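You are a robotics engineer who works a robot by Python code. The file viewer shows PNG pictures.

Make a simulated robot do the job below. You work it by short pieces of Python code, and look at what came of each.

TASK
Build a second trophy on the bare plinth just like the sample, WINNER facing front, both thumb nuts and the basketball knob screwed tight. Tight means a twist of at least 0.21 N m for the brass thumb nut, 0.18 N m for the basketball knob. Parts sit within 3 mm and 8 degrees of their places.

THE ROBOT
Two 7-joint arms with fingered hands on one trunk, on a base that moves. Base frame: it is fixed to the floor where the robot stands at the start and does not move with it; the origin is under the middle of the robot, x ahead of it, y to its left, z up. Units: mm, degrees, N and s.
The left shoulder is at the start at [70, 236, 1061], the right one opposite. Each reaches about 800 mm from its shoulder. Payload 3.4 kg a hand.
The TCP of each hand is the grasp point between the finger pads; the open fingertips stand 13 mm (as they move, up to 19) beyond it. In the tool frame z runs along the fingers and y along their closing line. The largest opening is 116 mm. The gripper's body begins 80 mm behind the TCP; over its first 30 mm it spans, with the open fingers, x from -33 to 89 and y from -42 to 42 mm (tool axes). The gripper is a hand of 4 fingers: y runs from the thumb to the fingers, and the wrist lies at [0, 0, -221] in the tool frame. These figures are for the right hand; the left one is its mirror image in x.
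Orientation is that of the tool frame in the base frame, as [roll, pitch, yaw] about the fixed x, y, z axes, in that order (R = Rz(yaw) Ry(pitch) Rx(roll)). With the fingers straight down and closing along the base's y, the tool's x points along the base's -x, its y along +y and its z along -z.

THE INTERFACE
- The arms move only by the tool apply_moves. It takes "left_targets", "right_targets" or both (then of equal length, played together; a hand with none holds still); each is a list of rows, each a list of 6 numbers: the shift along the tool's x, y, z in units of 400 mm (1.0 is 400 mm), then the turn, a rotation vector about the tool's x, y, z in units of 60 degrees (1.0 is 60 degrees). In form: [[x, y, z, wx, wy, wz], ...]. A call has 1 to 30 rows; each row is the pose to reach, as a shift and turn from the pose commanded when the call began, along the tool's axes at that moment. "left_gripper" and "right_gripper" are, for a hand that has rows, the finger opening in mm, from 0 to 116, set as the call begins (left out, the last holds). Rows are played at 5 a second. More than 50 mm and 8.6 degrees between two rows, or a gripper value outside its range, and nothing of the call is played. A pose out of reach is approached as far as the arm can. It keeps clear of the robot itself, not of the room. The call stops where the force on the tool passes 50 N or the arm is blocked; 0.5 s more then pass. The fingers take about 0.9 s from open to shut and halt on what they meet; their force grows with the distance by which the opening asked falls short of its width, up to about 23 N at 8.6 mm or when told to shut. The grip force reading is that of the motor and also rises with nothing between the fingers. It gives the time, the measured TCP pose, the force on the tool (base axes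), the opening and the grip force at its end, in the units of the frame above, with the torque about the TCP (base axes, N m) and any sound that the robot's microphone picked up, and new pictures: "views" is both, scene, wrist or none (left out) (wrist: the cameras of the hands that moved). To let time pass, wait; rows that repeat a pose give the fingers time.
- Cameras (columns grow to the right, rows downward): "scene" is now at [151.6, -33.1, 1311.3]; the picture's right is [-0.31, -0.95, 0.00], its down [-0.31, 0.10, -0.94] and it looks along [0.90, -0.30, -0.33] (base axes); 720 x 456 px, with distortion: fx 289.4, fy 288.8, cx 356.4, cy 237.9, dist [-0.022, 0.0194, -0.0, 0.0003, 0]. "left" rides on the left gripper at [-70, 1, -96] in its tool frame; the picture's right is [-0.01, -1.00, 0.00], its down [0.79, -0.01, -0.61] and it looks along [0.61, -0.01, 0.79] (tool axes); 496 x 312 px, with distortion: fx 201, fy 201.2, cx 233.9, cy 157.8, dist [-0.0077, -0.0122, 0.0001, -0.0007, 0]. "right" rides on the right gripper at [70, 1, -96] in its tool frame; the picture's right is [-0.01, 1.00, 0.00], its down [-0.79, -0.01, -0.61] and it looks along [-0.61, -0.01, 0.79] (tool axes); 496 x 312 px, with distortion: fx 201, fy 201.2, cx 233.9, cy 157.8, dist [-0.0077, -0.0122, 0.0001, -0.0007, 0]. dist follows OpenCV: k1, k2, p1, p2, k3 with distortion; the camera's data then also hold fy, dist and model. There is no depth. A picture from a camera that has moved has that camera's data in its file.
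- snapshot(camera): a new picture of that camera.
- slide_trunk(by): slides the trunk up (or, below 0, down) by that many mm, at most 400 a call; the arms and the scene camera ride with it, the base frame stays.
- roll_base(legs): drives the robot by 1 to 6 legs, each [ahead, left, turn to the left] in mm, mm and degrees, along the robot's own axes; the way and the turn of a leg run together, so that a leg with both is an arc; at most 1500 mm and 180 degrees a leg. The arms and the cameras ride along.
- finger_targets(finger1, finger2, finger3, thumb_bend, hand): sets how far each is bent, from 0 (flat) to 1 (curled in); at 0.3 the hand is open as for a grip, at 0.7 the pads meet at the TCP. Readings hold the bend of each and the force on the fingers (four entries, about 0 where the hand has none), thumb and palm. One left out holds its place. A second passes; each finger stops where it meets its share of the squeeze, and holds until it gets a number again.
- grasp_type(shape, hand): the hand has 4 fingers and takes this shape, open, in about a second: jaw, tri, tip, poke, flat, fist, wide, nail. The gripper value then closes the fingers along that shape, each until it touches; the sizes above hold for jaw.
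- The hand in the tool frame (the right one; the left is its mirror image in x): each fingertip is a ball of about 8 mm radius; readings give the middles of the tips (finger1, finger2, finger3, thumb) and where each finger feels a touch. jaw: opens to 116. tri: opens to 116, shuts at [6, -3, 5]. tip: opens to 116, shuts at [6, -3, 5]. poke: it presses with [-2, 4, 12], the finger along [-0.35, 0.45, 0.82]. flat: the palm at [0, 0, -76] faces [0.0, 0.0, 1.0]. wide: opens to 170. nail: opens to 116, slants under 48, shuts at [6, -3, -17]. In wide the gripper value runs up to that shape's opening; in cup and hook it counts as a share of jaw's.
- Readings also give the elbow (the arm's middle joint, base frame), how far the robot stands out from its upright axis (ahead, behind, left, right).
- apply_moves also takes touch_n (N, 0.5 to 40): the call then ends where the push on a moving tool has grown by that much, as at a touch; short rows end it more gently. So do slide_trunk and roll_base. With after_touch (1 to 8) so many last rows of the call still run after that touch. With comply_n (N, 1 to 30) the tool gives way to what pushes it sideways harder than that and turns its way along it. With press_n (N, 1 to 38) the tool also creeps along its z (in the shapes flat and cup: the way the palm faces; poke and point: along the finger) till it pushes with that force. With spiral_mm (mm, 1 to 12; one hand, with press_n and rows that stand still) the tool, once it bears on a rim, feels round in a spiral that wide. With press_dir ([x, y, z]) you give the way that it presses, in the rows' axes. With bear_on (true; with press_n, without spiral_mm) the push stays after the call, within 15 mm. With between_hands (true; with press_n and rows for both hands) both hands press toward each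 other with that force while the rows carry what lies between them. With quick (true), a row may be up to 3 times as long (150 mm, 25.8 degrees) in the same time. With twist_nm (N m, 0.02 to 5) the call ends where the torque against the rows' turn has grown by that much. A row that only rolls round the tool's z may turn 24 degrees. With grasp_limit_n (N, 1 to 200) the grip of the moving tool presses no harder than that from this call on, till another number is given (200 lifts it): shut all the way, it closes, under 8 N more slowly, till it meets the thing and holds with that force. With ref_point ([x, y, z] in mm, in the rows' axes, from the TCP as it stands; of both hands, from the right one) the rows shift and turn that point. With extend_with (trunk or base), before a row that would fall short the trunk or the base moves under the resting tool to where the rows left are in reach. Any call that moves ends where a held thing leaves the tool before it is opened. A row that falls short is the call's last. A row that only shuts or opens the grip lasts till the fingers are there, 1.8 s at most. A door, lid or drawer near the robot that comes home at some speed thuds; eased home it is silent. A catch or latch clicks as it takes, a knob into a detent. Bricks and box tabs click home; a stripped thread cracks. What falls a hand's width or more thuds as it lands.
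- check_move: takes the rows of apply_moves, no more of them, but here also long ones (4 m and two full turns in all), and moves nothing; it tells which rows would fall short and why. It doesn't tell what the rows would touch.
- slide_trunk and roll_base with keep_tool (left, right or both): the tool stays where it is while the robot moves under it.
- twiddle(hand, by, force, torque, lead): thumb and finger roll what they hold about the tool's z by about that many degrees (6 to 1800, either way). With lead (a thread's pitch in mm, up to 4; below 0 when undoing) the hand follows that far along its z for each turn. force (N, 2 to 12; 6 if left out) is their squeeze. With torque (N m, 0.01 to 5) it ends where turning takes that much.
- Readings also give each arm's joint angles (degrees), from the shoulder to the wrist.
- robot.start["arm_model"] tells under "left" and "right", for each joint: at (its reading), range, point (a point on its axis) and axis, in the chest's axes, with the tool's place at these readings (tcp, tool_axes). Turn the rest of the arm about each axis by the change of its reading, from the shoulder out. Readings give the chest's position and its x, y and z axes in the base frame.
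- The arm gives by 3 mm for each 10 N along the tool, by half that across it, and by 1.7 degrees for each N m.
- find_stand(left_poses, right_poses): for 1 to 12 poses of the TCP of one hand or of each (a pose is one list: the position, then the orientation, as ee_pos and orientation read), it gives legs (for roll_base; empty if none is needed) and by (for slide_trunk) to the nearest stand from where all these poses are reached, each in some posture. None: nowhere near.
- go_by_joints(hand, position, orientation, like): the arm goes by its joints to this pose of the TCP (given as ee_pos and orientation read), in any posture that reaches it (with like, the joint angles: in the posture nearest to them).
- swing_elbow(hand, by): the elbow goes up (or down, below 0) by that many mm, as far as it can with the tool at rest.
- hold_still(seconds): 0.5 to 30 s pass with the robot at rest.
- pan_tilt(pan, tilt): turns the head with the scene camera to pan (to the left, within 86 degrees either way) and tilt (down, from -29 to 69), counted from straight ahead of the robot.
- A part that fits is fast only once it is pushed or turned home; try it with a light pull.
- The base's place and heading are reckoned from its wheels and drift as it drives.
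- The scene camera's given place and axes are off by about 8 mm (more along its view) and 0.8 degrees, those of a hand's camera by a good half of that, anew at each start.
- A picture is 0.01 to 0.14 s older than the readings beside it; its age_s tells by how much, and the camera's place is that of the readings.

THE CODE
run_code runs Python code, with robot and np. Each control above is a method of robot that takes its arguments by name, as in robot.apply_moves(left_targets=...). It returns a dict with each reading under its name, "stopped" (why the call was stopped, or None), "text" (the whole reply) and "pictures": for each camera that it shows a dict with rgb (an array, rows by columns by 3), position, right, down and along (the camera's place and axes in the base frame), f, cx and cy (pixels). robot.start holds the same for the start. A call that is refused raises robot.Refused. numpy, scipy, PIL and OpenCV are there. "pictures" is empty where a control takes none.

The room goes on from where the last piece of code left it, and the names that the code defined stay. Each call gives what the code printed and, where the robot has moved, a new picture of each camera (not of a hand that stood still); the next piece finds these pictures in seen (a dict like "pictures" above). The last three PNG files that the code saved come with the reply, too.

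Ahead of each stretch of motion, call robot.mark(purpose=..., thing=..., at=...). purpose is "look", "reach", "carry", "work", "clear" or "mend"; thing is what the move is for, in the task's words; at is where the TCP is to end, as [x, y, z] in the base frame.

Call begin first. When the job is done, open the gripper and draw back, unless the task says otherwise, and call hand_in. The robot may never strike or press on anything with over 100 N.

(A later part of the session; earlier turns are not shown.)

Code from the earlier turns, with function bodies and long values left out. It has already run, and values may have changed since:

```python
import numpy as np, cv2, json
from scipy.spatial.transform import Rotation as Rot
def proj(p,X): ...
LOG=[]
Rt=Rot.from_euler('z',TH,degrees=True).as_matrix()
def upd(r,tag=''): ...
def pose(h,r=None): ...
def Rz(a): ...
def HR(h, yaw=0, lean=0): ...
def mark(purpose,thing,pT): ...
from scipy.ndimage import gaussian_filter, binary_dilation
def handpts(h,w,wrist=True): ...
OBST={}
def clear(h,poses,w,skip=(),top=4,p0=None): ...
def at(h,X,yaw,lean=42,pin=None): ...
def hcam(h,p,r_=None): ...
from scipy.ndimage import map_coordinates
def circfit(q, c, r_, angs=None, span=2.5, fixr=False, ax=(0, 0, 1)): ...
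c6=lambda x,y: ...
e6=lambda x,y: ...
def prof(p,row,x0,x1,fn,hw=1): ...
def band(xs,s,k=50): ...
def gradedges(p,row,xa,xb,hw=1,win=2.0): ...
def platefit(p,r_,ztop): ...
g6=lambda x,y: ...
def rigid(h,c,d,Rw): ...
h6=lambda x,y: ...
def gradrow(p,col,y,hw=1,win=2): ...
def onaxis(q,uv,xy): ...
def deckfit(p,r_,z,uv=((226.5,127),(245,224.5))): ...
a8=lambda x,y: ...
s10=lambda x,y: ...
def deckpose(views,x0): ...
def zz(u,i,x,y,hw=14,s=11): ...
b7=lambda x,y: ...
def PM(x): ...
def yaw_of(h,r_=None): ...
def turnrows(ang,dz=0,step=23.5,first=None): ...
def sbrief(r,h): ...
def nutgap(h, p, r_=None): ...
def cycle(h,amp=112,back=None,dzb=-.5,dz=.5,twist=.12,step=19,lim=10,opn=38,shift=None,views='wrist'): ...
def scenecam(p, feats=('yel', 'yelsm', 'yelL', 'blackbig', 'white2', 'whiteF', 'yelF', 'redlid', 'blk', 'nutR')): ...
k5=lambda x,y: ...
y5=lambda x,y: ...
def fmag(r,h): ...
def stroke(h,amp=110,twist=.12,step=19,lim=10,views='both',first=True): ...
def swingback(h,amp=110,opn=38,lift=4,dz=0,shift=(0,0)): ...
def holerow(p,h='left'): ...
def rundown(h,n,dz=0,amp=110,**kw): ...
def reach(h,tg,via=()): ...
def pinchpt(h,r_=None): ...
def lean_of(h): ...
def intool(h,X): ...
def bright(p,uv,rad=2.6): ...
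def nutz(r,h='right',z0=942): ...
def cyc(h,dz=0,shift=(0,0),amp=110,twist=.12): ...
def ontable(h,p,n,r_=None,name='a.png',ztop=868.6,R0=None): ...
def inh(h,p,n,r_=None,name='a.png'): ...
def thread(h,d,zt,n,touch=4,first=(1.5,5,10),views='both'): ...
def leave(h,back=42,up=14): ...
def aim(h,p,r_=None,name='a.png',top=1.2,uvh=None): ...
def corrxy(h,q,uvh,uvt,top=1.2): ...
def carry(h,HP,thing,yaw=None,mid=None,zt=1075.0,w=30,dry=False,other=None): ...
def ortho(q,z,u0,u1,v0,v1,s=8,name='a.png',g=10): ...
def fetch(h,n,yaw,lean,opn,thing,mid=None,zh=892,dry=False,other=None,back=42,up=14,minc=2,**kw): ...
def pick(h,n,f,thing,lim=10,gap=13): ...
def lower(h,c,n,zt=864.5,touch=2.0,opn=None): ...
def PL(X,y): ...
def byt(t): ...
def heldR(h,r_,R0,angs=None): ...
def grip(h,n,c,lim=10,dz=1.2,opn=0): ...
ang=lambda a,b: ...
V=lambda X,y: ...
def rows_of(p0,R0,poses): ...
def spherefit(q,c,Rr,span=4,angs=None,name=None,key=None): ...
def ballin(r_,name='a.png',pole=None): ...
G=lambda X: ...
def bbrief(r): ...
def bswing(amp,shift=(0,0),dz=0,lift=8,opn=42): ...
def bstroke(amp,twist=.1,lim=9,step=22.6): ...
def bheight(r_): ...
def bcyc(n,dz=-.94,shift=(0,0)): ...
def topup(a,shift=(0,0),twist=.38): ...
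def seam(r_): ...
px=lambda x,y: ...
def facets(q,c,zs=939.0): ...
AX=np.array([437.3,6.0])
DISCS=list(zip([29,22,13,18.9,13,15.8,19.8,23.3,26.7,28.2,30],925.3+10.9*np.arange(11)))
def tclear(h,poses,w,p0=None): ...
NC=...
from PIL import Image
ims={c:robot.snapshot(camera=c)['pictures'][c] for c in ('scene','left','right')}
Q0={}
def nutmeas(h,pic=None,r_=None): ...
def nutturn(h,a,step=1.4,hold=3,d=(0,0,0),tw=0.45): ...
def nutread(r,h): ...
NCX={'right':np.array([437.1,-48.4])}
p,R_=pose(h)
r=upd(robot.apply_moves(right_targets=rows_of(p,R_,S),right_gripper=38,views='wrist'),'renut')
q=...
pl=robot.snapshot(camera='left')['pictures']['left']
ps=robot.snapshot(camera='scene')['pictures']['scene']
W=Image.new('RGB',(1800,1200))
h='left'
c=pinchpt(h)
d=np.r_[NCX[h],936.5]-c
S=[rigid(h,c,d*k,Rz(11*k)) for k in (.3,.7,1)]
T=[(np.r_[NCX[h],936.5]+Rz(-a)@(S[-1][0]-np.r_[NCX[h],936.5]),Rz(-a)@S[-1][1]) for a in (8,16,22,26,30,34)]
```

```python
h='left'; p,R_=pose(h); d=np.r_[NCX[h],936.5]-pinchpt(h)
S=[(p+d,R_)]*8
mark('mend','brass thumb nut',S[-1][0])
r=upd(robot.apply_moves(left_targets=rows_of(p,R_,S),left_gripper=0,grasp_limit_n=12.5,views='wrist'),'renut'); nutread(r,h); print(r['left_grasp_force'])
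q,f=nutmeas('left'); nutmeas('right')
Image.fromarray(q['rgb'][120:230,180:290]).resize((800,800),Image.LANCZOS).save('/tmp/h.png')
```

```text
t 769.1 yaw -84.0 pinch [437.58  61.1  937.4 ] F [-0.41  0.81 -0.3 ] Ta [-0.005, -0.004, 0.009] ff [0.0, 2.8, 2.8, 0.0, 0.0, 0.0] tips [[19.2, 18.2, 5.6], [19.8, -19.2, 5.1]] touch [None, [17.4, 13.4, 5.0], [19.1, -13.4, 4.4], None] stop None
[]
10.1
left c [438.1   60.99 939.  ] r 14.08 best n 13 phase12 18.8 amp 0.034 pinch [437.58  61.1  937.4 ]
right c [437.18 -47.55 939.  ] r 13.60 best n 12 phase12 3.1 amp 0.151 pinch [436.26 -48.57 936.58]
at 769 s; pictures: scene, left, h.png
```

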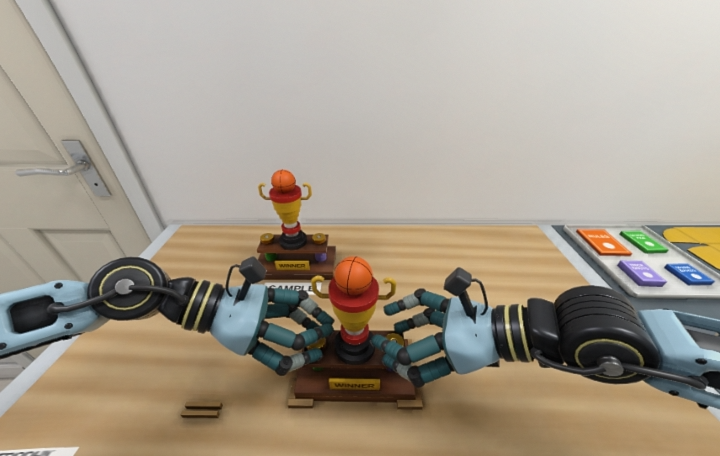

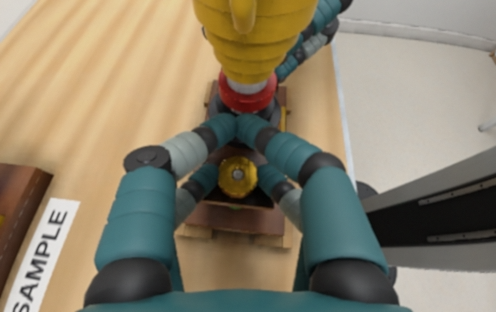

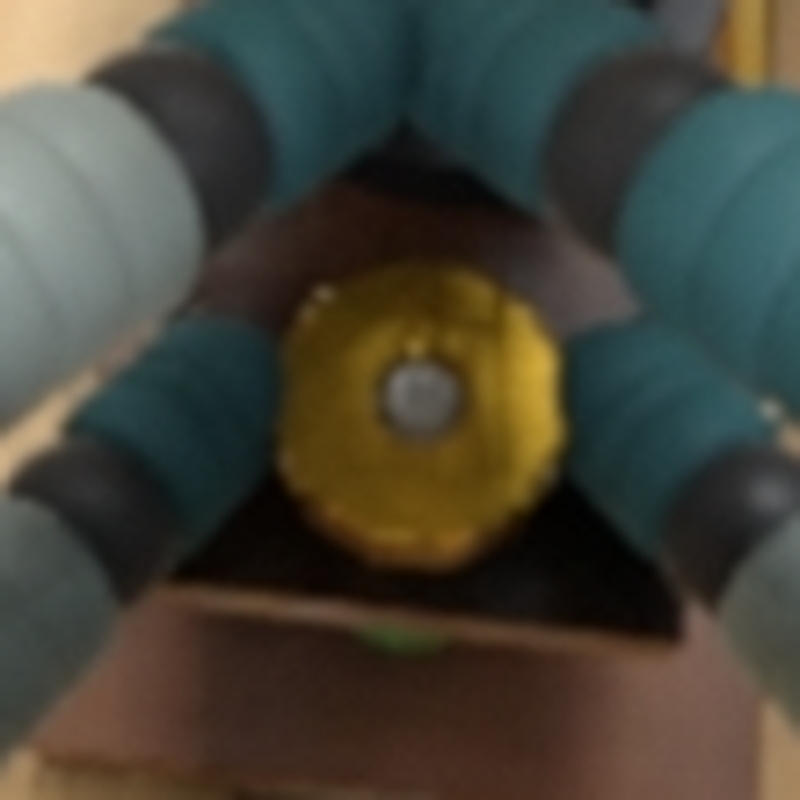

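```python
r=upd(robot.hold_still(seconds=0.6),'renut'); nutread(r,'left'); print(r['left_grasp_force'],r['left_fingertips'])
```

```text
t 769.7 yaw -84.0 pinch [437.74  60.95 937.3 ] F [-0.56 -0.21 -0.9 ] Ta [0.019, -0.038, 0.027] ff [0.0, 11.5, 11.7, 0.1, 0.0, 0.1] tips [[19.1, 17.9, 3.6], [19.8, -19.2, 5.1]] touch [None, [18.0, 14.1, 4.8], [19.3, -13.3, 4.5], None] stop None
[]
12.2 [[-18.7, 7.1, 5.0], [19.1, 17.9, 3.6], [19.8, -19.2, 5.1], [-19.6, -3.5, 3.7]]
at 770 s; pictures: scene
```

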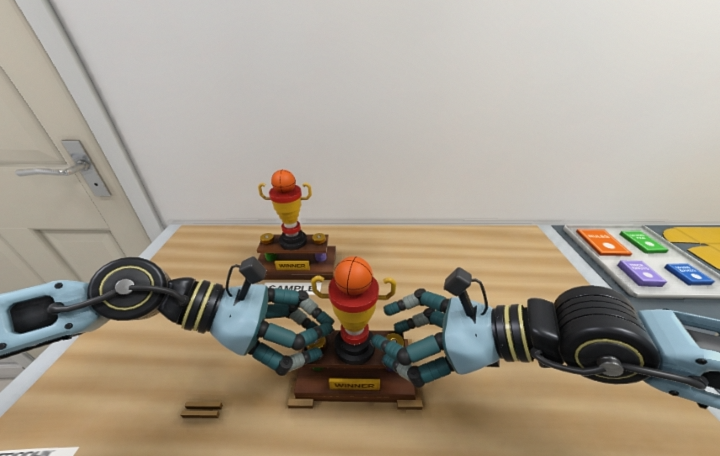

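```python
NCX['left']=np.array([438.0,61.0])
r=nutturn('left',10,step=1.7,hold=2,tw=0.30)
q,f=nutmeas('left'); nutmeas('right')
Image.fromarray(q['rgb'][120:230,180:290]).resize((800,800),Image.LANCZOS).save('/tmp/h.png')
```

```text
{'handles': (32.3, 0, [-72.0, 0.0, -100.0]), 'ball': (60.1, 0, [-72.0, 0.0, -100.0]), 'discs': (8.6, 0, [-19.0, -8.0, 5.0])}
every row is in reach
t 772.2 yaw -93.2 pinch [438.81  60.86 937.19] F [2.34 0.04 0.6 ] Ta [0.034, 0.059, 0.241] ff [0.0, 14.8, 13.3, 0.0, 0.0, 0.1] tips [[18.6, 17.3, 4.1], [19.0, -19.8, 5.1]] touch [None, [17.9, 11.1, 4.8], [19.2, -15.0, 3.9], None] stop None
[]
left c [437.67  60.52 939.  ] r 13.63 best n 13 phase12 19.4 amp 0.107 pinch [438.81  60.86 937.19]
right c [437.12 -47.48 939.  ] r 13.64 best n 12 phase12 3.5 amp 0.185 pinch [436.44 -48.5  936.48]
at 772 s; pictures: scene, left, h.png
```

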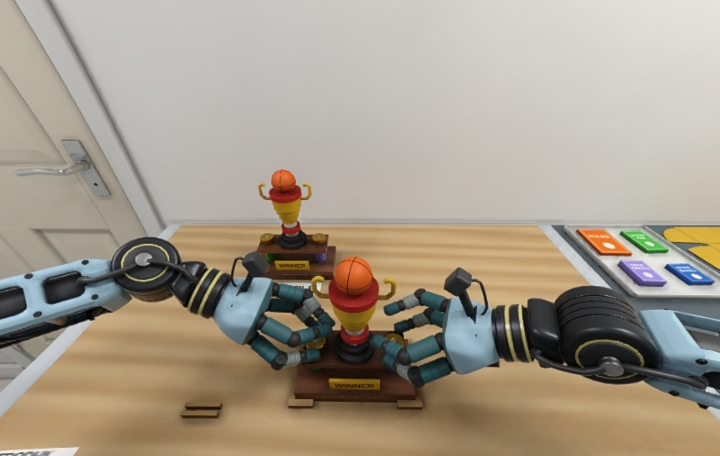

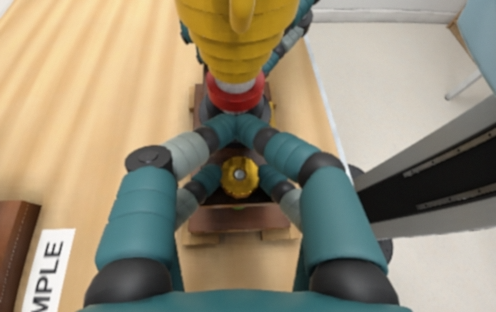

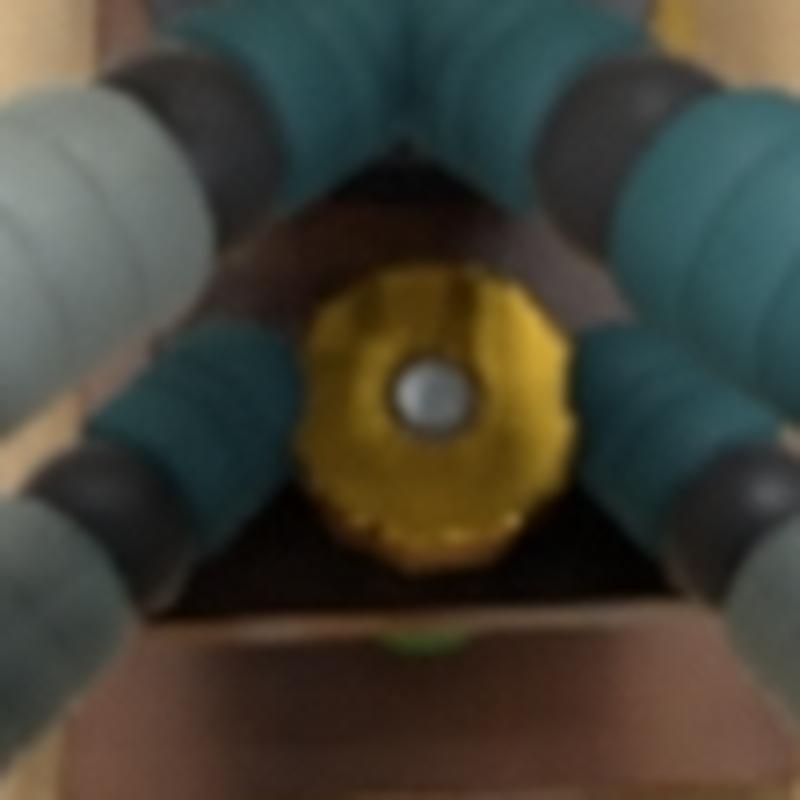

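```python
r=nutturn('left',4.5,step=1.5,hold=3,d=(-0.6,0,0),tw=0.16)
q,f=nutmeas('left'); nutmeas('right')
Image.fromarray(q['rgb'][120:230,180:290]).resize((800,800),Image.LANCZOS).save('/tmp/h.png')
```

```text
{'handles': (32.4, 2, [-72.0, 0.0, -100.0]), 'ball': (60.1, 2, [-72.0, 0.0, -100.0]), 'discs': (8.4, 2, [-19.0, 8.0, 5.0])}
every row is in reach
t 773.9 yaw -98.2 pinch [438.64  61.01 937.19] F [ 3.99 -0.08  0.8 ] Ta [-0.015, 0.083, 0.308] ff [0.0, 17.2, 13.6, 0.0, 0.0, 0.0] tips [[18.6, 17.3, 4.1], [19.0, -19.8, 5.1]] touch [None, [18.0, 12.0, 5.7], [19.0, -14.9, 4.2], None] stop None
[]
left c [437.68  60.55 939.  ] r 13.89 best n 12 phase12 18.7 amp 0.115 pinch [438.64  61.01 937.19]
right c [436.87 -47.73 939.  ] r 13.68 best n 12 phase12 5.0 amp 0.143 pinch [436.7  -48.61 936.38]
at 774 s; pictures: scene, left, h.png
```

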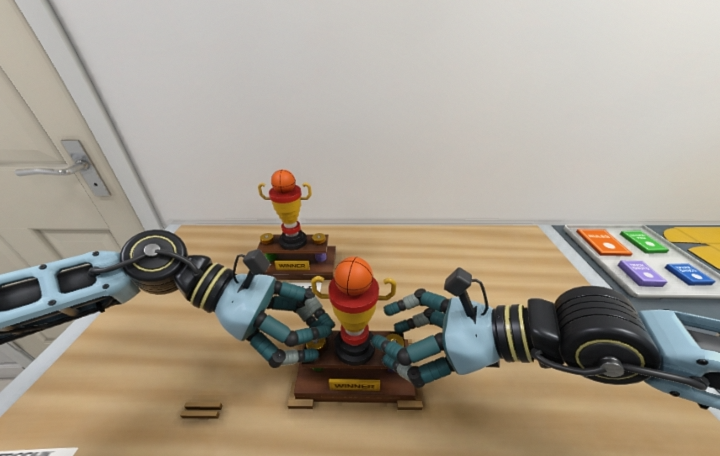

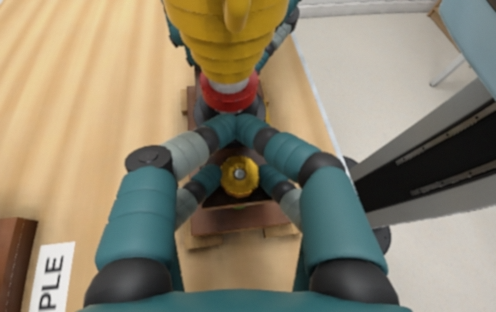

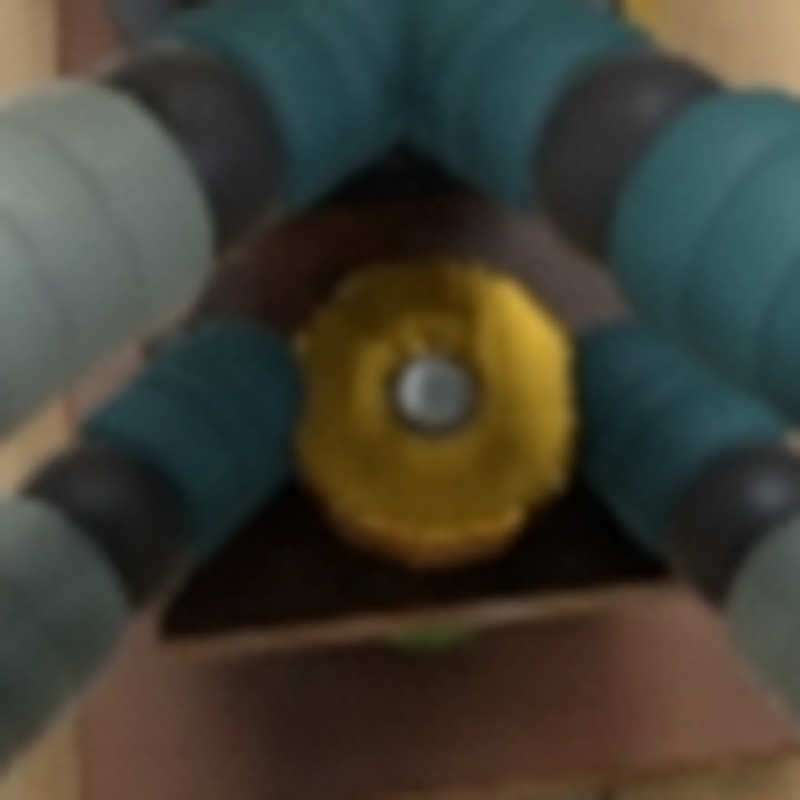

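```python
h='right'; c=pinchpt(h); NCX['right']=np.array([436.9,-47.7]); d=np.r_[NCX[h],936.3]-c; A=94-yaw_of(h)
ks=(.12,.32,.55,.78,.94,1)
SR=[rigid(h,c,d*k+[0,0,1.5*np.sin(np.pi*k)],Rz(A*k)) for k in ks]
p,R_=pose('left'); SL=[(p,R_)]*3+[(p+[0,0,1],R_),(p+[0,0,2],R_),(p+[0,0,2],R_)]
print(tclear('right',SR,38),tclear('left',SL,38))
a=dict(left_targets=rows_of(p,R_,SL),right_targets=rows_of(*pose(h),SR))
tx=robot.check_move(**a)['text'].split('\n')[0]; print(tx)
if tx.startswith('every row'):
    mark('mend','brass thumb nut',SR[-1][0])
    r=upd(robot.apply_moves(**a,left_gripper=38,views='wrist'),'renut'); nutread(r,'left'); nutread(r,'right')
    nutmeas('left'); nutmeas('right')
```

```text
{'handles': (31.5, 5, [72.0, 0.0, -100.0]), 'ball': (59.1, 0, [72.0, 0.0, -100.0]), 'discs': (6.7, 0, [19.0, -27.0, 5.0])} {'handles': (32.7, 2, [-72.0, 0.0, -100.0]), 'ball': (60.4, 0, [-72.0, 0.0, -100.0]), 'discs': (14.0, 2, [-19.0, 27.0, 5.0])}
every row is in reach
t 775.6 yaw -98.5 pinch [437.77  61.72 939.79] F [-0.4   0.49 -0.3 ] Ta [0.001, -0.004, 0.008] ff [0.0, 0.0, 0.0, 0.1, 0.0, 0.1] tips [[19.1, 27.2, 5.3], [18.4, -26.8, 4.2]] touch None stop None
[]
t 775.6 yaw 94.3 pinch [438.07 -46.8  937.88] F [0.47 1.57 0.  ] Ta [-0.034, 0.018, -0.003] ff [0.0, 0.0, 0.0, 0.1, 0.0, 0.1] tips [[-18.3, 27.0, 5.6], [-18.2, -26.7, 4.7]] touch None stop None
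[]
left c [437.7   60.77 939.  ] r 13.80 best n 12 phase12 19.1 amp 0.102 pinch [437.77  61.72 939.79]
right c [437.41 -47.74 939.  ] r 13.73 best n 12 phase12 2.4 amp 0.165 pinch [438.07 -46.8  937.88]
at 776 s; pictures: scene, right, left
```

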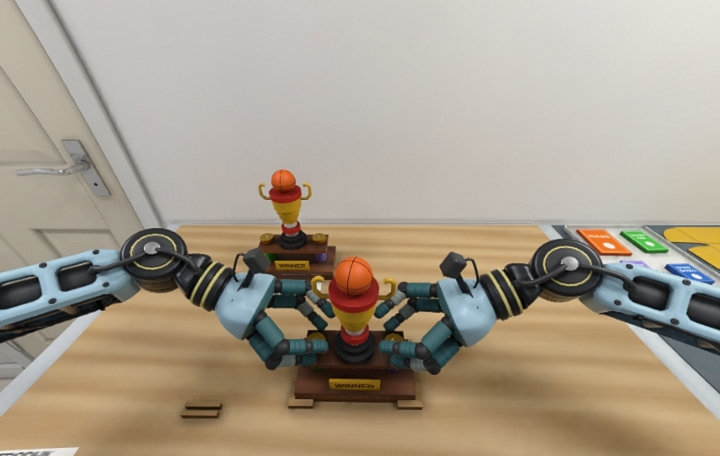

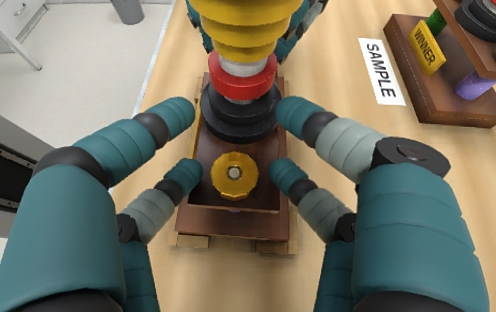

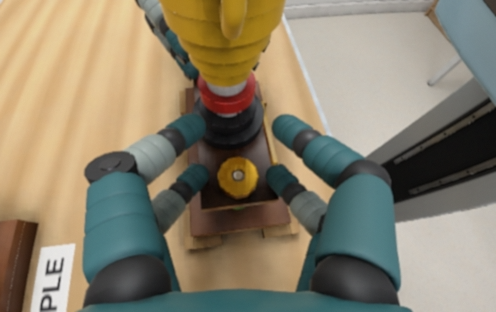

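```python
h='right'; p,R_=pose(h); NCX[h]=np.array([437.4,-47.7]); d=np.r_[NCX[h],936.4]-pinchpt(h)
S=[(p+d,R_)]*11
mark('mend','brass thumb nut',S[-1][0])
r=upd(robot.apply_moves(right_targets=rows_of(p,R_,S),right_gripper=0,grasp_limit_n=12.5,views='wrist'),'renut'); nutread(r,h); print(r['right_grasp_force'])
q,f=nutmeas('right'); nutmeas('left')
Image.fromarray(q['rgb'][120:230,180:290]).resize((800,800),Image.LANCZOS).save('/tmp/h.png')
```

```text
t 778.2 yaw 94.3 pinch [436.62 -48.32 935.88] F [-0.69  2.09 -0.6 ] Ta [-0.009, 0.01, -0.018] ff [0.1, 11.0, 11.2, 0.0, 0.0, 0.1] tips [[-19.3, 18.8, 4.4], [-19.5, -19.5, 4.2]] touch [None, [-18.2, 14.0, 3.1], [-18.7, -13.3, 4.1], None] stop None
[]
12.5
right c [436.22 -48.61 939.  ] r 13.55 best n 12 phase12 0.8 amp 0.090 pinch [436.62 -48.32 935.88]
left c [437.85  60.93 939.  ] r 13.86 best n 12 phase12 19.4 amp 0.132 pinch [437.79  61.95 939.89]
at 779 s; pictures: scene, right, h.png
```

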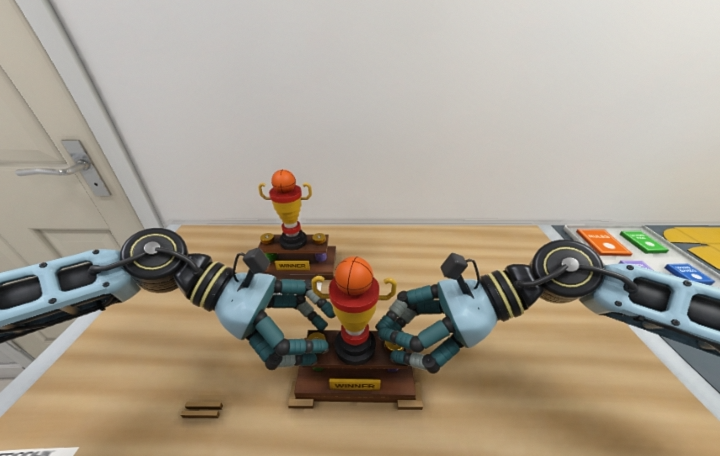

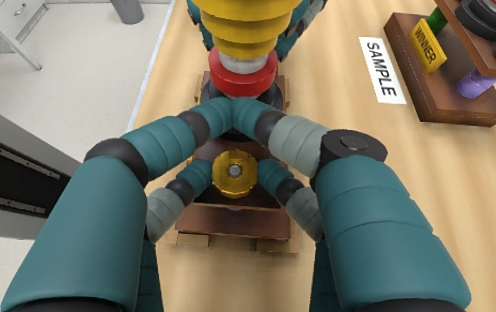

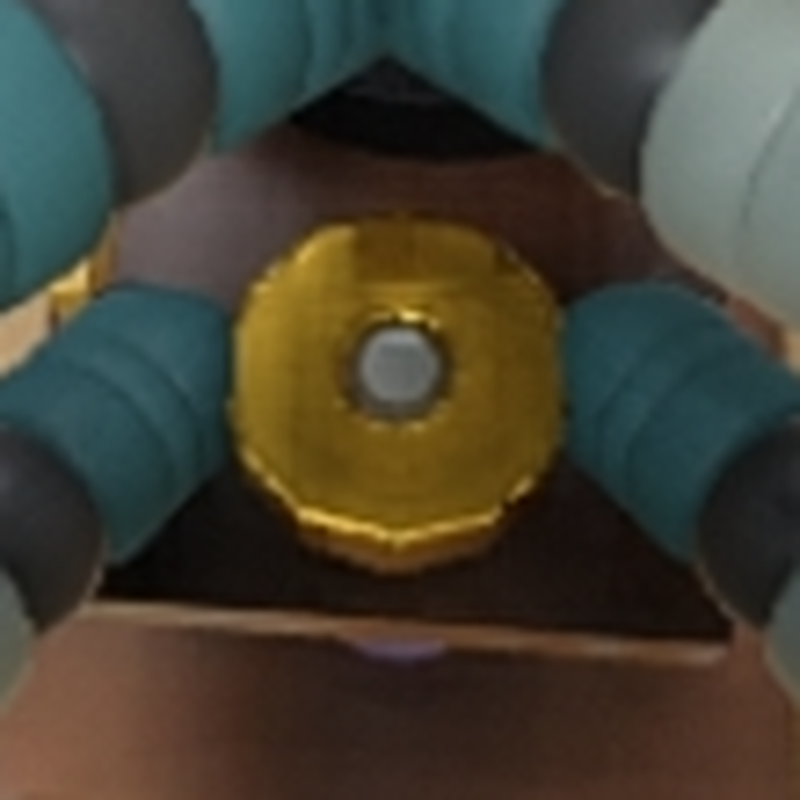

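```python
NCX['right']=np.array([436.5,-48.3])
r=nutturn('right',11,step=1.6,hold=2,tw=0.33)
q,f=nutmeas('right'); nutmeas('left')
Image.fromarray(q['rgb'][120:230,180:290]).resize((800,800),Image.LANCZOS).save('/tmp/h.png')
```

```text
{'handles': (31.8, 0, [72.0, 0.0, -100.0]), 'ball': (59.9, 6, [72.0, 0.0, -100.0]), 'discs': (8.0, 6, [19.0, -8.0, 5.0])}
every row is in reach
t 782.6 yaw 83.1 pinch [436.03 -48.25 936.28] F [ 0.19  0.07 -2.7 ] Ta [-0.014, -0.049, 0.049] ff [0.0, 9.2, 9.5, 0.1, 0.0, 0.0] tips [[-19.4, 18.2, 5.0], [-19.4, -18.1, 3.8]] touch [None, [-17.7, 14.5, 5.9], [-18.9, -12.6, 2.6], None] stop None
[]
right c [436.46 -48.64 939.  ] r 13.69 best n 12 phase12 4.9 amp 0.140 pinch [436.03 -48.25 936.28]
left c [437.89  60.72 939.  ] r 13.77 best n 12 phase12 17.7 amp 0.097 pinch [437.83  61.54 939.79]
at 783 s; pictures: scene, right, h.png
```

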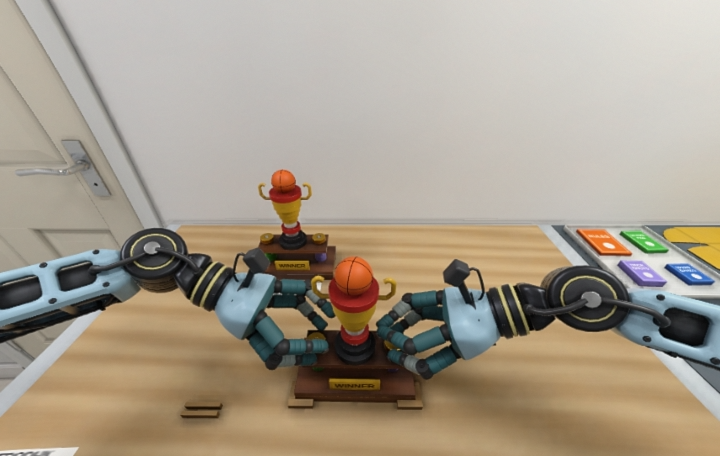

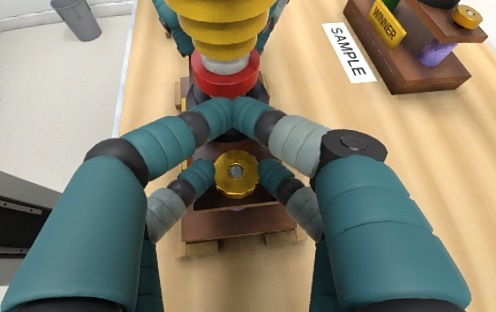

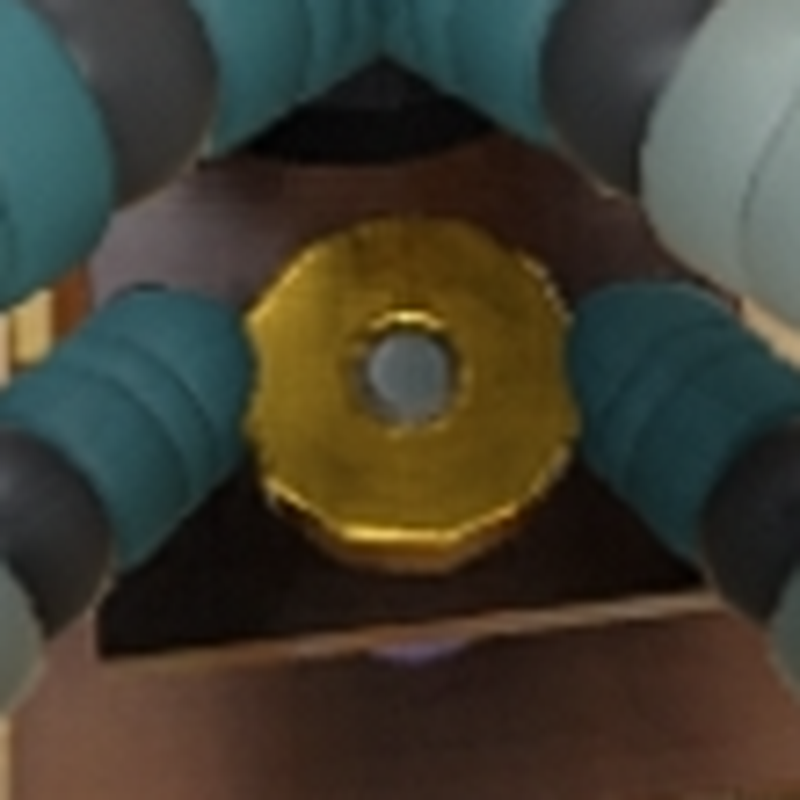

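```python
def phase_masked(q,c,yaw,zs=939.,half=48):
    c=np.r_[c[:2],zs]; out=[]
    img=gaussian_filter(q['rgb'].astype(float),(.4,.4,0)); s=np.linspace(11.8,15.6,39)
    for a0 in (yaw,yaw+180):
        th=np.radians(a0+np.arange(-half,half+.1,1.5)); rad=[]
        for a in th:
            uv=proj(q,c+np.outer(s,[np.cos(a),np.sin(a),0])); pr_=np.stack([map_coordinates(img[...,k],uv[:,::-1].T,order=3,mode='nearest',prefilter=False) for k in range(3)],1)
            g=np.clip(-np.gradient(pr_[:,0]+pr_[:,1]-2*pr_[:,2],s),0,None); ww=np.clip(g-.5*g.max(),0,None); rad.append((ww*s).sum()/ww.sum())
        rad=np.array(rad); A=np.c_[np.ones_like(th),np.cos(th),np.sin(th),np.cos(12*th),np.sin(12*th)]
        x=np.linalg.lstsq(A,rad,rcond=None)[0]; out.append((round(np.degrees(np.arctan2(x[4],x[3]))/12%30,1),round(np.hypot(x[3],x[4]),2)))
    return out
for tag,r_ in LOG:
    if r_.get('time_s',0)>752 and 'left_ee_pos' in r_:
        for h in ('left','right'):
            if h in r_['pictures']:
                q=hcam(h,r_['pictures'][h],r_); c,rr,e=circfit(q,np.r_[NC[h][:2],939.],14,angs=np.r_[yaw_of(h,r_)+np.arange(-55,56,5),yaw_of(h,r_)+180+np.arange(-55,56,5)],span=3)
                print(r_['time_s'],h,'yaw %.1f'%yaw_of(h,r_),c[:2],phase_masked(q,c,yaw_of(h,r_)))
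for a in (12,14,16,18):
    c=pinchpt('right'); S=[rigid('right',c,[0,0,0],Rz(-a*k)) for k in (.33,.66,1)]
    print(a,robot.check_move(right_targets=rows_of(*pose('right'),S))['text'].split('\n')[0][:300])
```

```text
752.5 left yaw -84.1 [438.48  60.49] [(np.float64(14.8), np.float64(0.16)), (np.float64(12.1), np.float64(0.12))]
752.5 right yaw 93.9 [436.43 -47.76] [(np.float64(17.5), np.float64(0.13)), (np.float64(14.6), np.float64(0.17))]
754.0 right yaw 93.8 [436.86 -48.41] [(np.float64(14.7), np.float64(0.13)), (np.float64(16.0), np.float64(0.22))]
757.4 right yaw 87.2 [436.71 -48.13] [(np.float64(18.4), np.float64(0.14)), (np.float64(15.8), np.float64(0.15))]
758.9 right yaw 81.5 [436.78 -48.32] [(np.float64(21.3), np.float64(0.18)), (np.float64(14.9), np.float64(0.18))]
761.4 right yaw 74.3 [436.76 -48.1 ] [(np.float64(17.6), np.float64(0.24)), (np.float64(13.9), np.float64(0.18))]
762.6 right yaw 69.3 [436.01 -47.92] [(np.float64(5.9), np.float64(0.12)), (np.float64(5.9), np.float64(0.18))]
766.9 right yaw 69.1 [437.21 -47.52] [(np.float64(4.7), np.float64(0.13)), (np.float64(3.0), np.float64(0.16))]
769.1 left yaw -84.0 [438.31  61.16] [(np.float64(16.7), np.float64(0.1)), (np.float64(21.5), np.float64(0.11))]
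772.2 left yaw -93.2 [437.69  60.78] [(np.float64(15.2), np.float64(0.07)), (np.float64(21.9), np.float64(0.12))]
773.9 left yaw -98.2 [437.35  60.72] [(np.float64(19.6), np.float64(0.19)), (np.float64(18.4), np.float64(0.12))]
775.6 left yaw -98.5 [437.37  61.03] [(np.float64(19.8), np.float64(0.13)), (np.float64(12.9), np.float64(0.08))]
775.6 right yaw 94.3 [437.48 -47.74] [(np.float64(3.9), np.float64(0.15)), (np.float64(2.6), np.float64(0.17))]
778.2 right yaw 94.3 [436.19 -48.66] [(np.float64(4.7), np.float64(0.14)), (np.float64(1.4), np.float64(0.13))]
782.6 right yaw 83.1 [436.54 -48.67] [(np.float64(5.8), np.float64(0.18)), (np.float64(2.3), np.float64(0.17))]
12 every row is in reach
14 every row is in reach
16 every row is in reach
18 every row is in reach
at 785 s; pictures: scene
```

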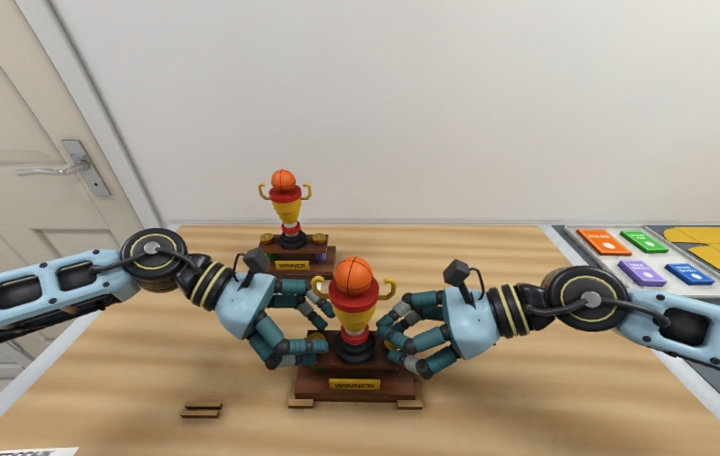

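```python
h='right'; c=pinchpt(h); c[:2]=[436.3,-48.4]
angs=[1.5,3,4,4.5,5.5,7,8.5,10,11.3,12.5,13.5,13.5,13.5]
S=[rigid(h,c,[0,0,0.4*a/13.5],Rz(-a)) for a in angs]
print(tclear(h,S,0))
mark('mend','brass thumb nut',S[-1][0])
r=upd(robot.apply_moves(right_targets=rows_of(*pose(h),S),right_gripper=0,grasp_limit_n=14,twist_nm=0.32,views='wrist'),'renut'); nutread(r,h); print(r['right_grasp_force'])
q,f=nutmeas('right'); nutmeas('left'); print(phase_masked(q,f[0],yaw_of(h)) if f else None)
Image.fromarray(q['rgb'][120:230,180:290]).resize((800,800),Image.LANCZOS).save('/tmp/h.png')
```

```text
{'handles': (32.1, 10, [72.0, 0.0, -100.0]), 'ball': (58.8, 12, [72.0, 0.0, -100.0]), 'discs': (6.6, 10, [19.0, -8.0, 5.0])}
t 788.7 yaw 69.9 pinch [436.95 -46.17 936.56] F [0.21 0.29 1.7 ] Ta [-0.029, -0.031, 0.14] ff [0.0, 12.6, 12.6, 0.1, 0.0, 0.0] tips [[-19.4, 18.2, 5.0], [-19.6, -17.2, 2.6]] touch [None, [-19.0, 13.4, 4.2], [-18.9, -11.6, 2.5], None] stop None
[]
14.0
right c [438.02 -46.3  939.  ] r 13.79 best n 12 phase12 4.4 amp 0.105 pinch [436.95 -46.17 936.56]
left c [437.9   60.79 939.  ] r 13.79 best n 12 phase12 19.7 amp 0.092 pinch [437.73  61.82 939.79]
[(np.float64(5.3), np.float64(0.15)), (np.float64(2.7), np.float64(0.19))]
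at 789 s; pictures: scene, right, h.png
```

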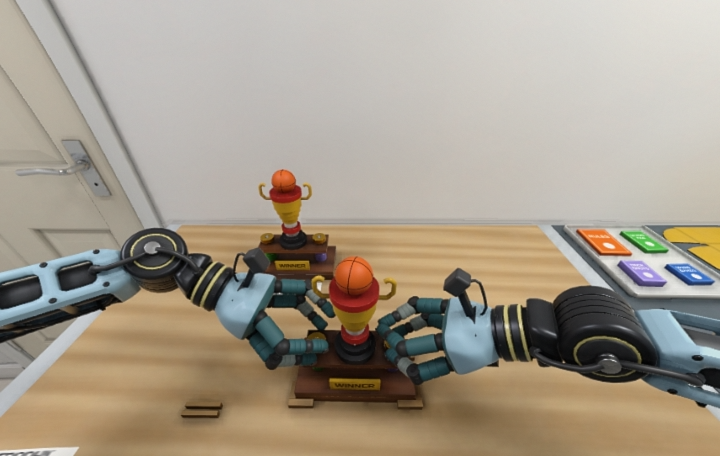

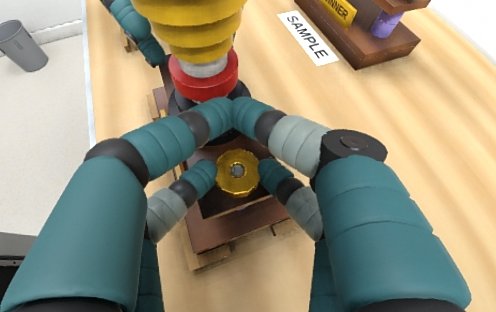

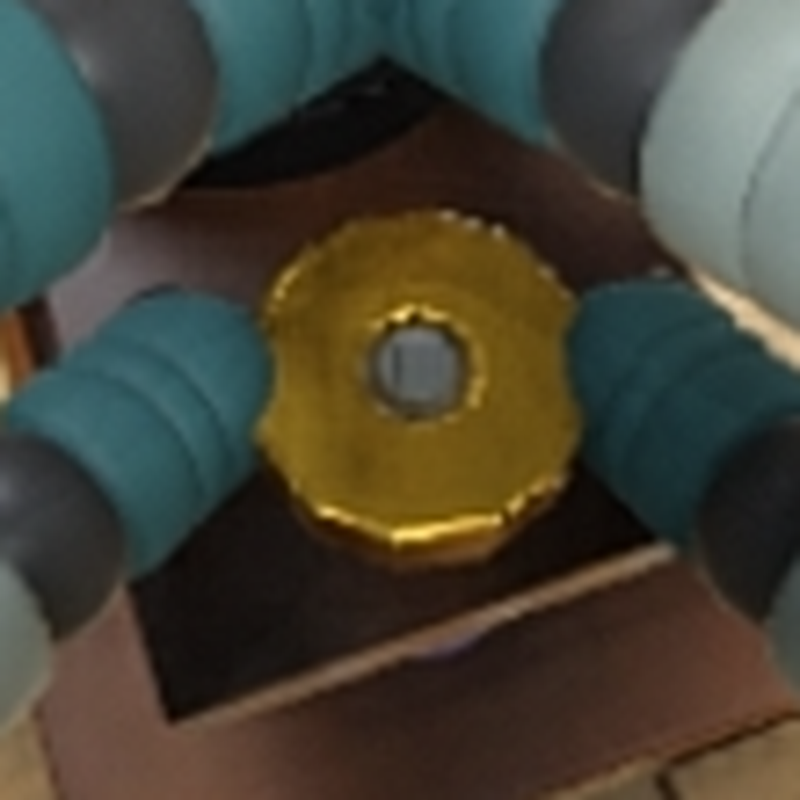

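```python
r=upd(robot.hold_still(seconds=0.5),'renut'); nutread(r,'right')
h='right'; c=pinchpt(h)
angs=[.5,1,1.6,2.2,2.8,3.3,3.3]
S=[rigid(h,c,[0,0,0],Rz(-a)) for a in angs]
print(tclear(h,S,0))
T0=(np.array(r['right_ft_torque'])@Rt)[2]; print('T0',T0)
mark('mend','brass thumb nut',S[-1][0])
r=upd(robot.apply_moves(right_targets=rows_of(*pose(h),S),twist_nm=0.15,views='wrist'),'renut'); nutread(r,h); print(r['right_grasp_force'],r['right_joint angles'])
q,f=nutmeas('right'); nutmeas('left'); print(phase_masked(q,f[0],yaw_of(h)) if f else None)
Image.fromarray(q['rgb'][120:230,180:290]).resize((800,800),Image.LANCZOS).save('/tmp/h.png')
```

```text
t 791.6 yaw 69.7 pinch [436.97 -46.25 936.46] F [0.45 1.35 1.7 ] Ta [0.007, -0.006, 0.15] ff [0.1, 12.3, 12.6, 0.0, 0.1, 0.1] tips [[-19.4, 18.2, 5.0], [-19.6, -17.2, 2.6]] touch [None, [-18.9, 14.0, 5.6], [-19.3, -11.4, 4.1], None] stop None
[]
{'handles': (30.4, 6, [72.0, 0.0, -100.0]), 'ball': (56.6, 6, [72.0, 0.0, -100.0]), 'discs': (4.7, 6, [19.0, -8.0, 5.0])}
T0 0.15
t 793.6 yaw 67.0 pinch [435.42 -48.4  937.35] F [-3.    1.42  2.1 ] Ta [-0.001, -0.022, 0.145] ff [0.0, 11.1, 14.5, 0.0, 0.0, 0.0] tips [[-19.4, 18.2, 5.0], [-19.6, -17.2, 2.6]] touch [None, [-19.2, 14.3, 4.6], [-17.6, -12.0, 3.7], None] stop None
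[]
14.3 [99.9, 74.7, -103.7, 142.4, -93.8, 23.1, -87.9]
right c [436.43 -47.83 939.  ] r 13.83 best n 12 phase12 4.4 amp 0.178 pinch [435.42 -48.4  937.35]
left c [437.85  60.69 939.  ] r 13.81 best n 12 phase12 19.7 amp 0.150 pinch [437.34  61.99 939.99]
[(np.float64(4.5), np.float64(0.19)), (np.float64(3.3), np.float64(0.16))]
at 794 s; pictures: scene, h.png
```

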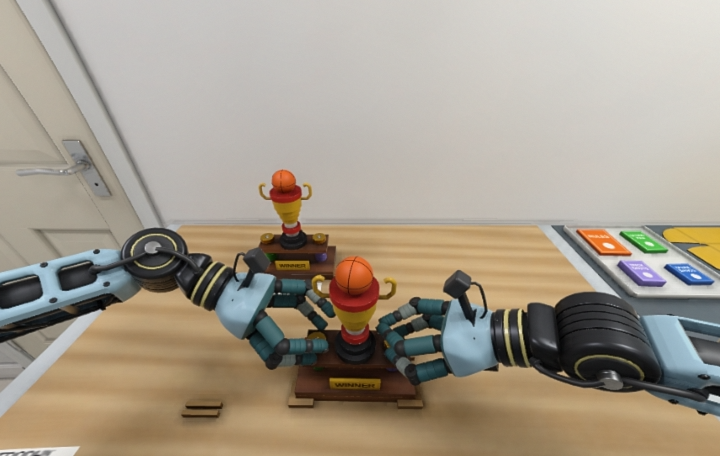

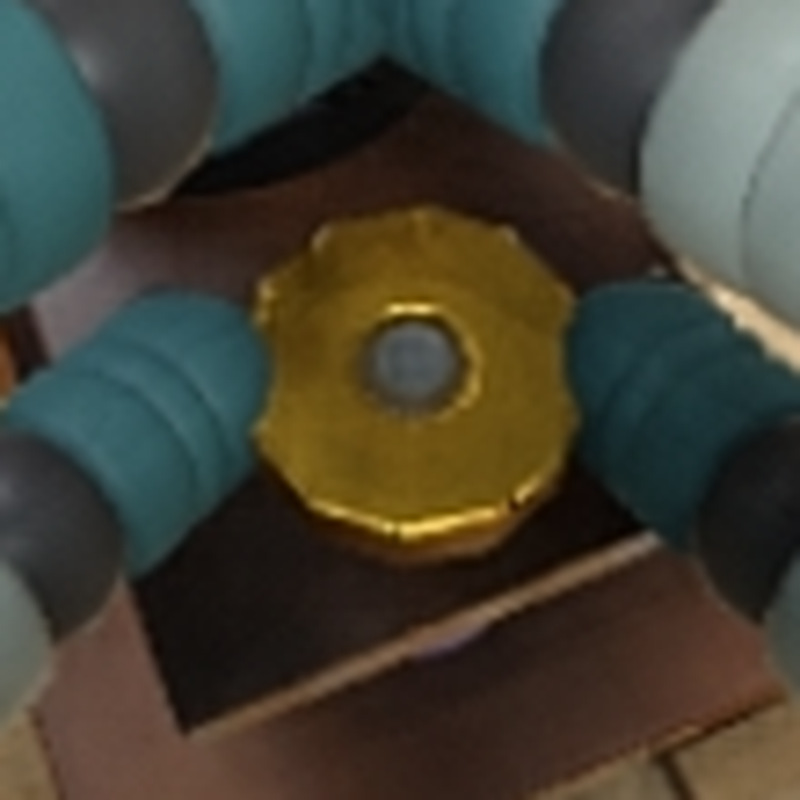

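```python
import linecache
print(OBST.keys()); print(DISCS)
def dclear(h,poses,w,wo=None):
    # outer finger pair against the deck box (w: opening of that pair)
    Hp=handpts(h,w); Hp=Hp[(Hp[:,0]>0)] if h=='right' else Hp[Hp[:,0]<0]
    Hp=np.r_[Hp,[[19,s*(w/2+7),10,4] for s in(-1,1)]]; best=(1e9,)
    for i,(p,R_) in enumerate(poses):
        X=p+Hp[:,:3]@R_.T; e=np.abs(X-np.r_[AX,919])-[28,76,6.3]; d=np.linalg.norm(np.maximum(e,0),axis=1)+np.minimum(e.max(1),0)-Hp[:,3]
        j=d.argmin()
        if d[j]<best[0]: best=(round(d[j],1),i,Hp[j].round().tolist())
    return best
h='right'; X=np.array([436.5,-48.0,937.0])
for ln in (-8,-11,-14):
    for y in (-75,-82,-90,-100,-108):
        P=at(h,X,y,ln); print(ln,y,'open',dclear(h,[P],36),{k:v[0] for k,v in tclear(h,[P],36,P).items()},'shut',dclear(h,[P],0)[0],{k:v[0] for k,v in tclear(h,[P],14,P).items()})
```

```text
dict_keys(['table', 'plinth', 'sample', 'sample2', 'sample3', 'sample4', 'stackL', 'stackR', 'holder', 'plate', 'deck', 'nutL', 'nutR2', 'blockBR', 'blockBL'])
[(29, np.float64(925.3)), (22, np.float64(936.1999999999999)), (13, np.float64(947.0999999999999)), (18.9, np.float64(958.0)), (13, np.float64(968.9)), (15.8, np.float64(979.8)), (19.8, np.float64(990.6999999999999)), (23.3, np.float64(1001.5999999999999)), (26.7, np.float64(1012.5)), (28.2, np.float64(1023.4)), (30, np.float64(1034.3))]
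-8 -75 open (np.float64(3.4), 0, [19.0, -26.0, 5.0, 8.0]) {'handles': -12.2, 'ball': 17.6, 'discs': 4.7} shut 5.6 {'handles': -12.2, 'ball': 17.6, 'discs': 4.7}
-8 -82 open (np.float64(5.2), 0, [19.0, -26.0, 5.0, 8.0]) {'handles': -12.4, 'ball': 17.6, 'discs': 4.5} shut 7.2 {'handles': -12.4, 'ball': 17.6, 'discs': 4.5}
-8 -90 open (np.float64(8.6), 0, [19.0, -26.0, 5.0, 8.0]) {'handles': -12.7, 'ball': 17.5, 'discs': 4.4} shut 8.6 {'handles': -12.7, 'ball': 17.5, 'discs': 4.4}
-8 -100 open (np.float64(5.0), 0, [19.0, 26.0, 5.0, 8.0]) {'handles': -12.7, 'ball': 17.6, 'discs': 4.5} shut 6.8 {'handles': -12.7, 'ball': 17.6, 'discs': 4.5}
-8 -108 open (np.float64(4.3), 0, [19.0, 26.0, 5.0, 8.0]) {'handles': -12.5, 'ball': 17.6, 'discs': 4.7} shut 4.7 {'handles': -12.5, 'ball': 17.6, 'discs': 4.7}
-11 -75 open (np.float64(2.1), 0, [19.0, -26.0, 5.0, 8.0]) {'handles': -8.8, 'ball': 23.5, 'discs': 9.5} shut 4.5 {'handles': -8.8, 'ball': 23.5, 'discs': 9.5}
-11 -82 open (np.float64(4.0), 0, [19.0, -26.0, 5.0, 8.0]) {'handles': -8.9, 'ball': 23.6, 'discs': 9.5} shut 6.2 {'handles': -8.9, 'ball': 23.6, 'discs': 9.5}
-11 -90 open (np.float64(7.6), 0, [19.0, -26.0, 5.0, 8.0]) {'handles': -8.9, 'ball': 23.6, 'discs': 9.5} shut 7.6 {'handles': -8.9, 'ball': 23.6, 'discs': 9.5}
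-11 -100 open (np.float64(3.9), 0, [19.0, 26.0, 5.0, 8.0]) {'handles': -8.9, 'ball': 23.6, 'discs': 9.5} shut 5.8 {'handles': -8.9, 'ball': 23.6, 'discs': 9.5}
-11 -108 open (np.float64(3.2), 0, [19.0, 26.0, 5.0, 8.0]) {'handles': -8.9, 'ball': 23.5, 'discs': 9.5} shut 3.6 {'handles': -8.9, 'ball': 23.5, 'discs': 9.5}
-14 -75 open (np.float64(1.1), 0, [19.0, -26.0, 5.0, 8.0]) {'handles': -4.4, 'ball': 29.5, 'discs': 14.4} shut 3.5 {'handles': -4.4, 'ball': 29.5, 'discs': 13.7}
-14 -82 open (np.float64(3.1), 0, [19.0, -26.0, 5.0, 8.0]) {'handles': -4.3, 'ball': 29.7, 'discs': 14.5} shut 5.3 {'handles': -4.3, 'ball': 29.7, 'discs': 14.5}
-14 -90 open (np.float64(6.8), 0, [19.0, -26.0, 5.0, 8.0]) {'handles': -4.2, 'ball': 29.8, 'discs': 14.6} shut 6.8 {'handles': -4.2, 'ball': 29.8, 'discs': 14.6}
-14 -100 open (np.float64(2.9), 0, [19.0, 26.0, 5.0, 8.0]) {'handles': -4.2, 'ball': 29.7, 'discs': 14.5} shut 4.9 {'handles': -4.2, 'ball': 29.7, 'discs': 14.5}
-14 -108 open (np.float64(2.2), 0, [19.0, 26.0, 5.0, 8.0]) {'handles': -4.3, 'ball': 29.4, 'discs': 14.3} shut 2.6 {'handles': -4.3, 'ball': 29.4, 'discs': 13.3}
at 794 s; pictures: none, as the robot has not moved
```

```python
X=np.array([436.5,-48.0,937.5])
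for ln in (-20,-23,-26,-30):
    for y in (-80,-90,-105):
        P=at(h,X,y,ln); print(ln,y,'deck',dclear(h,[P],74)[0],{k:v[0] for k,v in tclear(h,[P],74,P).items()},{k:v[0] for k,v in tclear(h,[P],20,P).items()},clear(h,[P],74,('deck','nutR2','nutL','stackL','stackR'),2,P))
p,R_=pose(h); Rf=HR(h,-84,-26)
rv=Rot.from_matrix(R_.T@Rf).as_rotvec(); print(np.degrees(rv),np.degrees(np.linalg.norm(rv)))
print(OBST)
```

```text
-20 -80 deck 14.1 {'handles': 5.2, 'ball': 40.9, 'discs': 24.5} {'handles': 5.2, 'ball': 40.9, 'discs': 15.4} [('plinth', (35.9, 0, [19.0, -45.0, 5.0])), ('plate', (36.2, 0, [-19.0, 45.0, 5.0]))]
-20 -90 deck 12.9 {'handles': 5.4, 'ball': 41.0, 'discs': 24.7} {'handles': 5.4, 'ball': 41.0, 'discs': 18.4} [('plate', (31.9, 0, [-19.0, 45.0, 5.0])), ('plinth', (35.9, 0, [19.0, -45.0, 5.0]))]
-20 -105 deck 16.4 {'handles': 5.4, 'ball': 40.7, 'discs': 23.0} {'handles': 5.4, 'ball': 40.7, 'discs': 14.3} [('plate', (27.4, 0, [-19.0, 45.0, 5.0])), ('plinth', (36.6, 0, [19.0, 45.0, 5.0]))]
-23 -80 deck 13.8 {'handles': 10.3, 'ball': 45.7, 'discs': 25.2} {'handles': 10.3, 'ball': 45.7, 'discs': 15.4} [('plinth', (34.1, 0, [19.0, -45.0, 5.0])), ('plate', (36.2, 0, [-19.0, 45.0, 5.0]))]
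-23 -90 deck 12.5 {'handles': 10.4, 'ball': 45.9, 'discs': 29.7} {'handles': 10.4, 'ball': 45.9, 'discs': 18.4} [('plate', (31.9, 0, [-19.0, 45.0, 5.0])), ('plinth', (34.0, 0, [19.0, -45.0, 5.0]))]
-23 -105 deck 15.8 {'handles': 10.4, 'ball': 45.6, 'discs': 23.0} {'handles': 10.4, 'ball': 45.6, 'discs': 14.3} [('plate', (27.4, 0, [-19.0, 45.0, 5.0])), ('plinth', (34.7, 0, [19.0, 45.0, 5.0]))]
-26 -80 deck 13.5 {'handles': 15.3, 'ball': 50.7, 'discs': 25.2} {'handles': 15.3, 'ball': 50.7, 'discs': 15.4} [('plinth', (32.3, 0, [19.0, -45.0, 5.0])), ('plate', (36.2, 0, [-19.0, 45.0, 5.0]))]
-26 -90 deck 12.0 {'handles': 15.5, 'ball': 50.9, 'discs': 31.5} {'handles': 15.5, 'ball': 50.9, 'discs': 18.4} [('plate', (31.9, 0, [-19.0, 45.0, 5.0])), ('plinth', (32.1, 0, [19.0, -45.0, 5.0]))]
-26 -105 deck 15.1 {'handles': 15.5, 'ball': 50.5, 'discs': 23.0} {'handles': 15.5, 'ball': 50.5, 'discs': 14.3} [('plate', (27.4, 0, [-19.0, 45.0, 5.0])), ('plinth', (32.9, 0, [19.0, 45.0, 5.0]))]
-30 -80 deck 13.1 {'handles': 22.1, 'ball': 57.3, 'discs': 25.2} {'handles': 22.1, 'ball': 57.3, 'discs': 15.4} [('plinth', (29.9, 0, [19.0, -45.0, 5.0])), ('plate', (36.2, 0, [-19.0, 45.0, 5.0]))]
-30 -90 deck 11.2 {'handles': 22.3, 'ball': 57.6, 'discs': 31.5} {'handles': 22.3, 'ball': 57.6, 'discs': 18.4} [('plinth', (29.7, 0, [19.0, -45.0, 5.0])), ('plate', (31.9, 0, [-19.0, 45.0, 5.0]))]
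-30 -105 deck 14.0 {'handles': 22.3, 'ball': 57.1, 'discs': 23.0} {'handles': 22.3, 'ball': 57.1, 'discs': 14.3} [('plate', (27.4, 0, [-19.0, 45.0, 5.0])), ('plinth', (30.5, 0, [19.0, 45.0, 5.0]))]
[-48.72 -28.7  148.83] 159.21376800695762
{'table': ('b', 600, 0, 305, 900, 858.0), 'plinth': ('b', 437.5, 5.7, 45, 85, 880.5), 'sample': ('b', 690, 142, 45, 85, 881), 'sample2': ('b', 690, 142, 30, 75, 942), 'sample3': ('c', 690, 142, 31, 1090), 'sample4': ('b', 690, 142, 4, 52, 1064), 'stackL': ('c', np.float64(436.2949761777536), np.float64(62.43237084395789), 12, 917), 'stackR': ('c', np.float64(436.75875771176857), np.float64(-47.58940681007912), 12, 917), 'holder': ('b', 378, 223, 9, 25, 867), 'plate': ('b', 399.5, 7.3, 2.5, 35.5, 903), 'deck': ('b', 437.5, 5.7, 28, 71.5, 925.5), 'nutL': ('c', 438.2, 62.6, 14, 940), 'nutR2': ('c', 437.5, -47.8, 14, 940), 'blockBR': ('b', 475, -71.5, 17.5, 17.5, 866.3), 'blockBL': ('b', 475, 83, 17.5, 17.5, 866.3)}
at 794 s; pictures: none, as the robot has not moved
```

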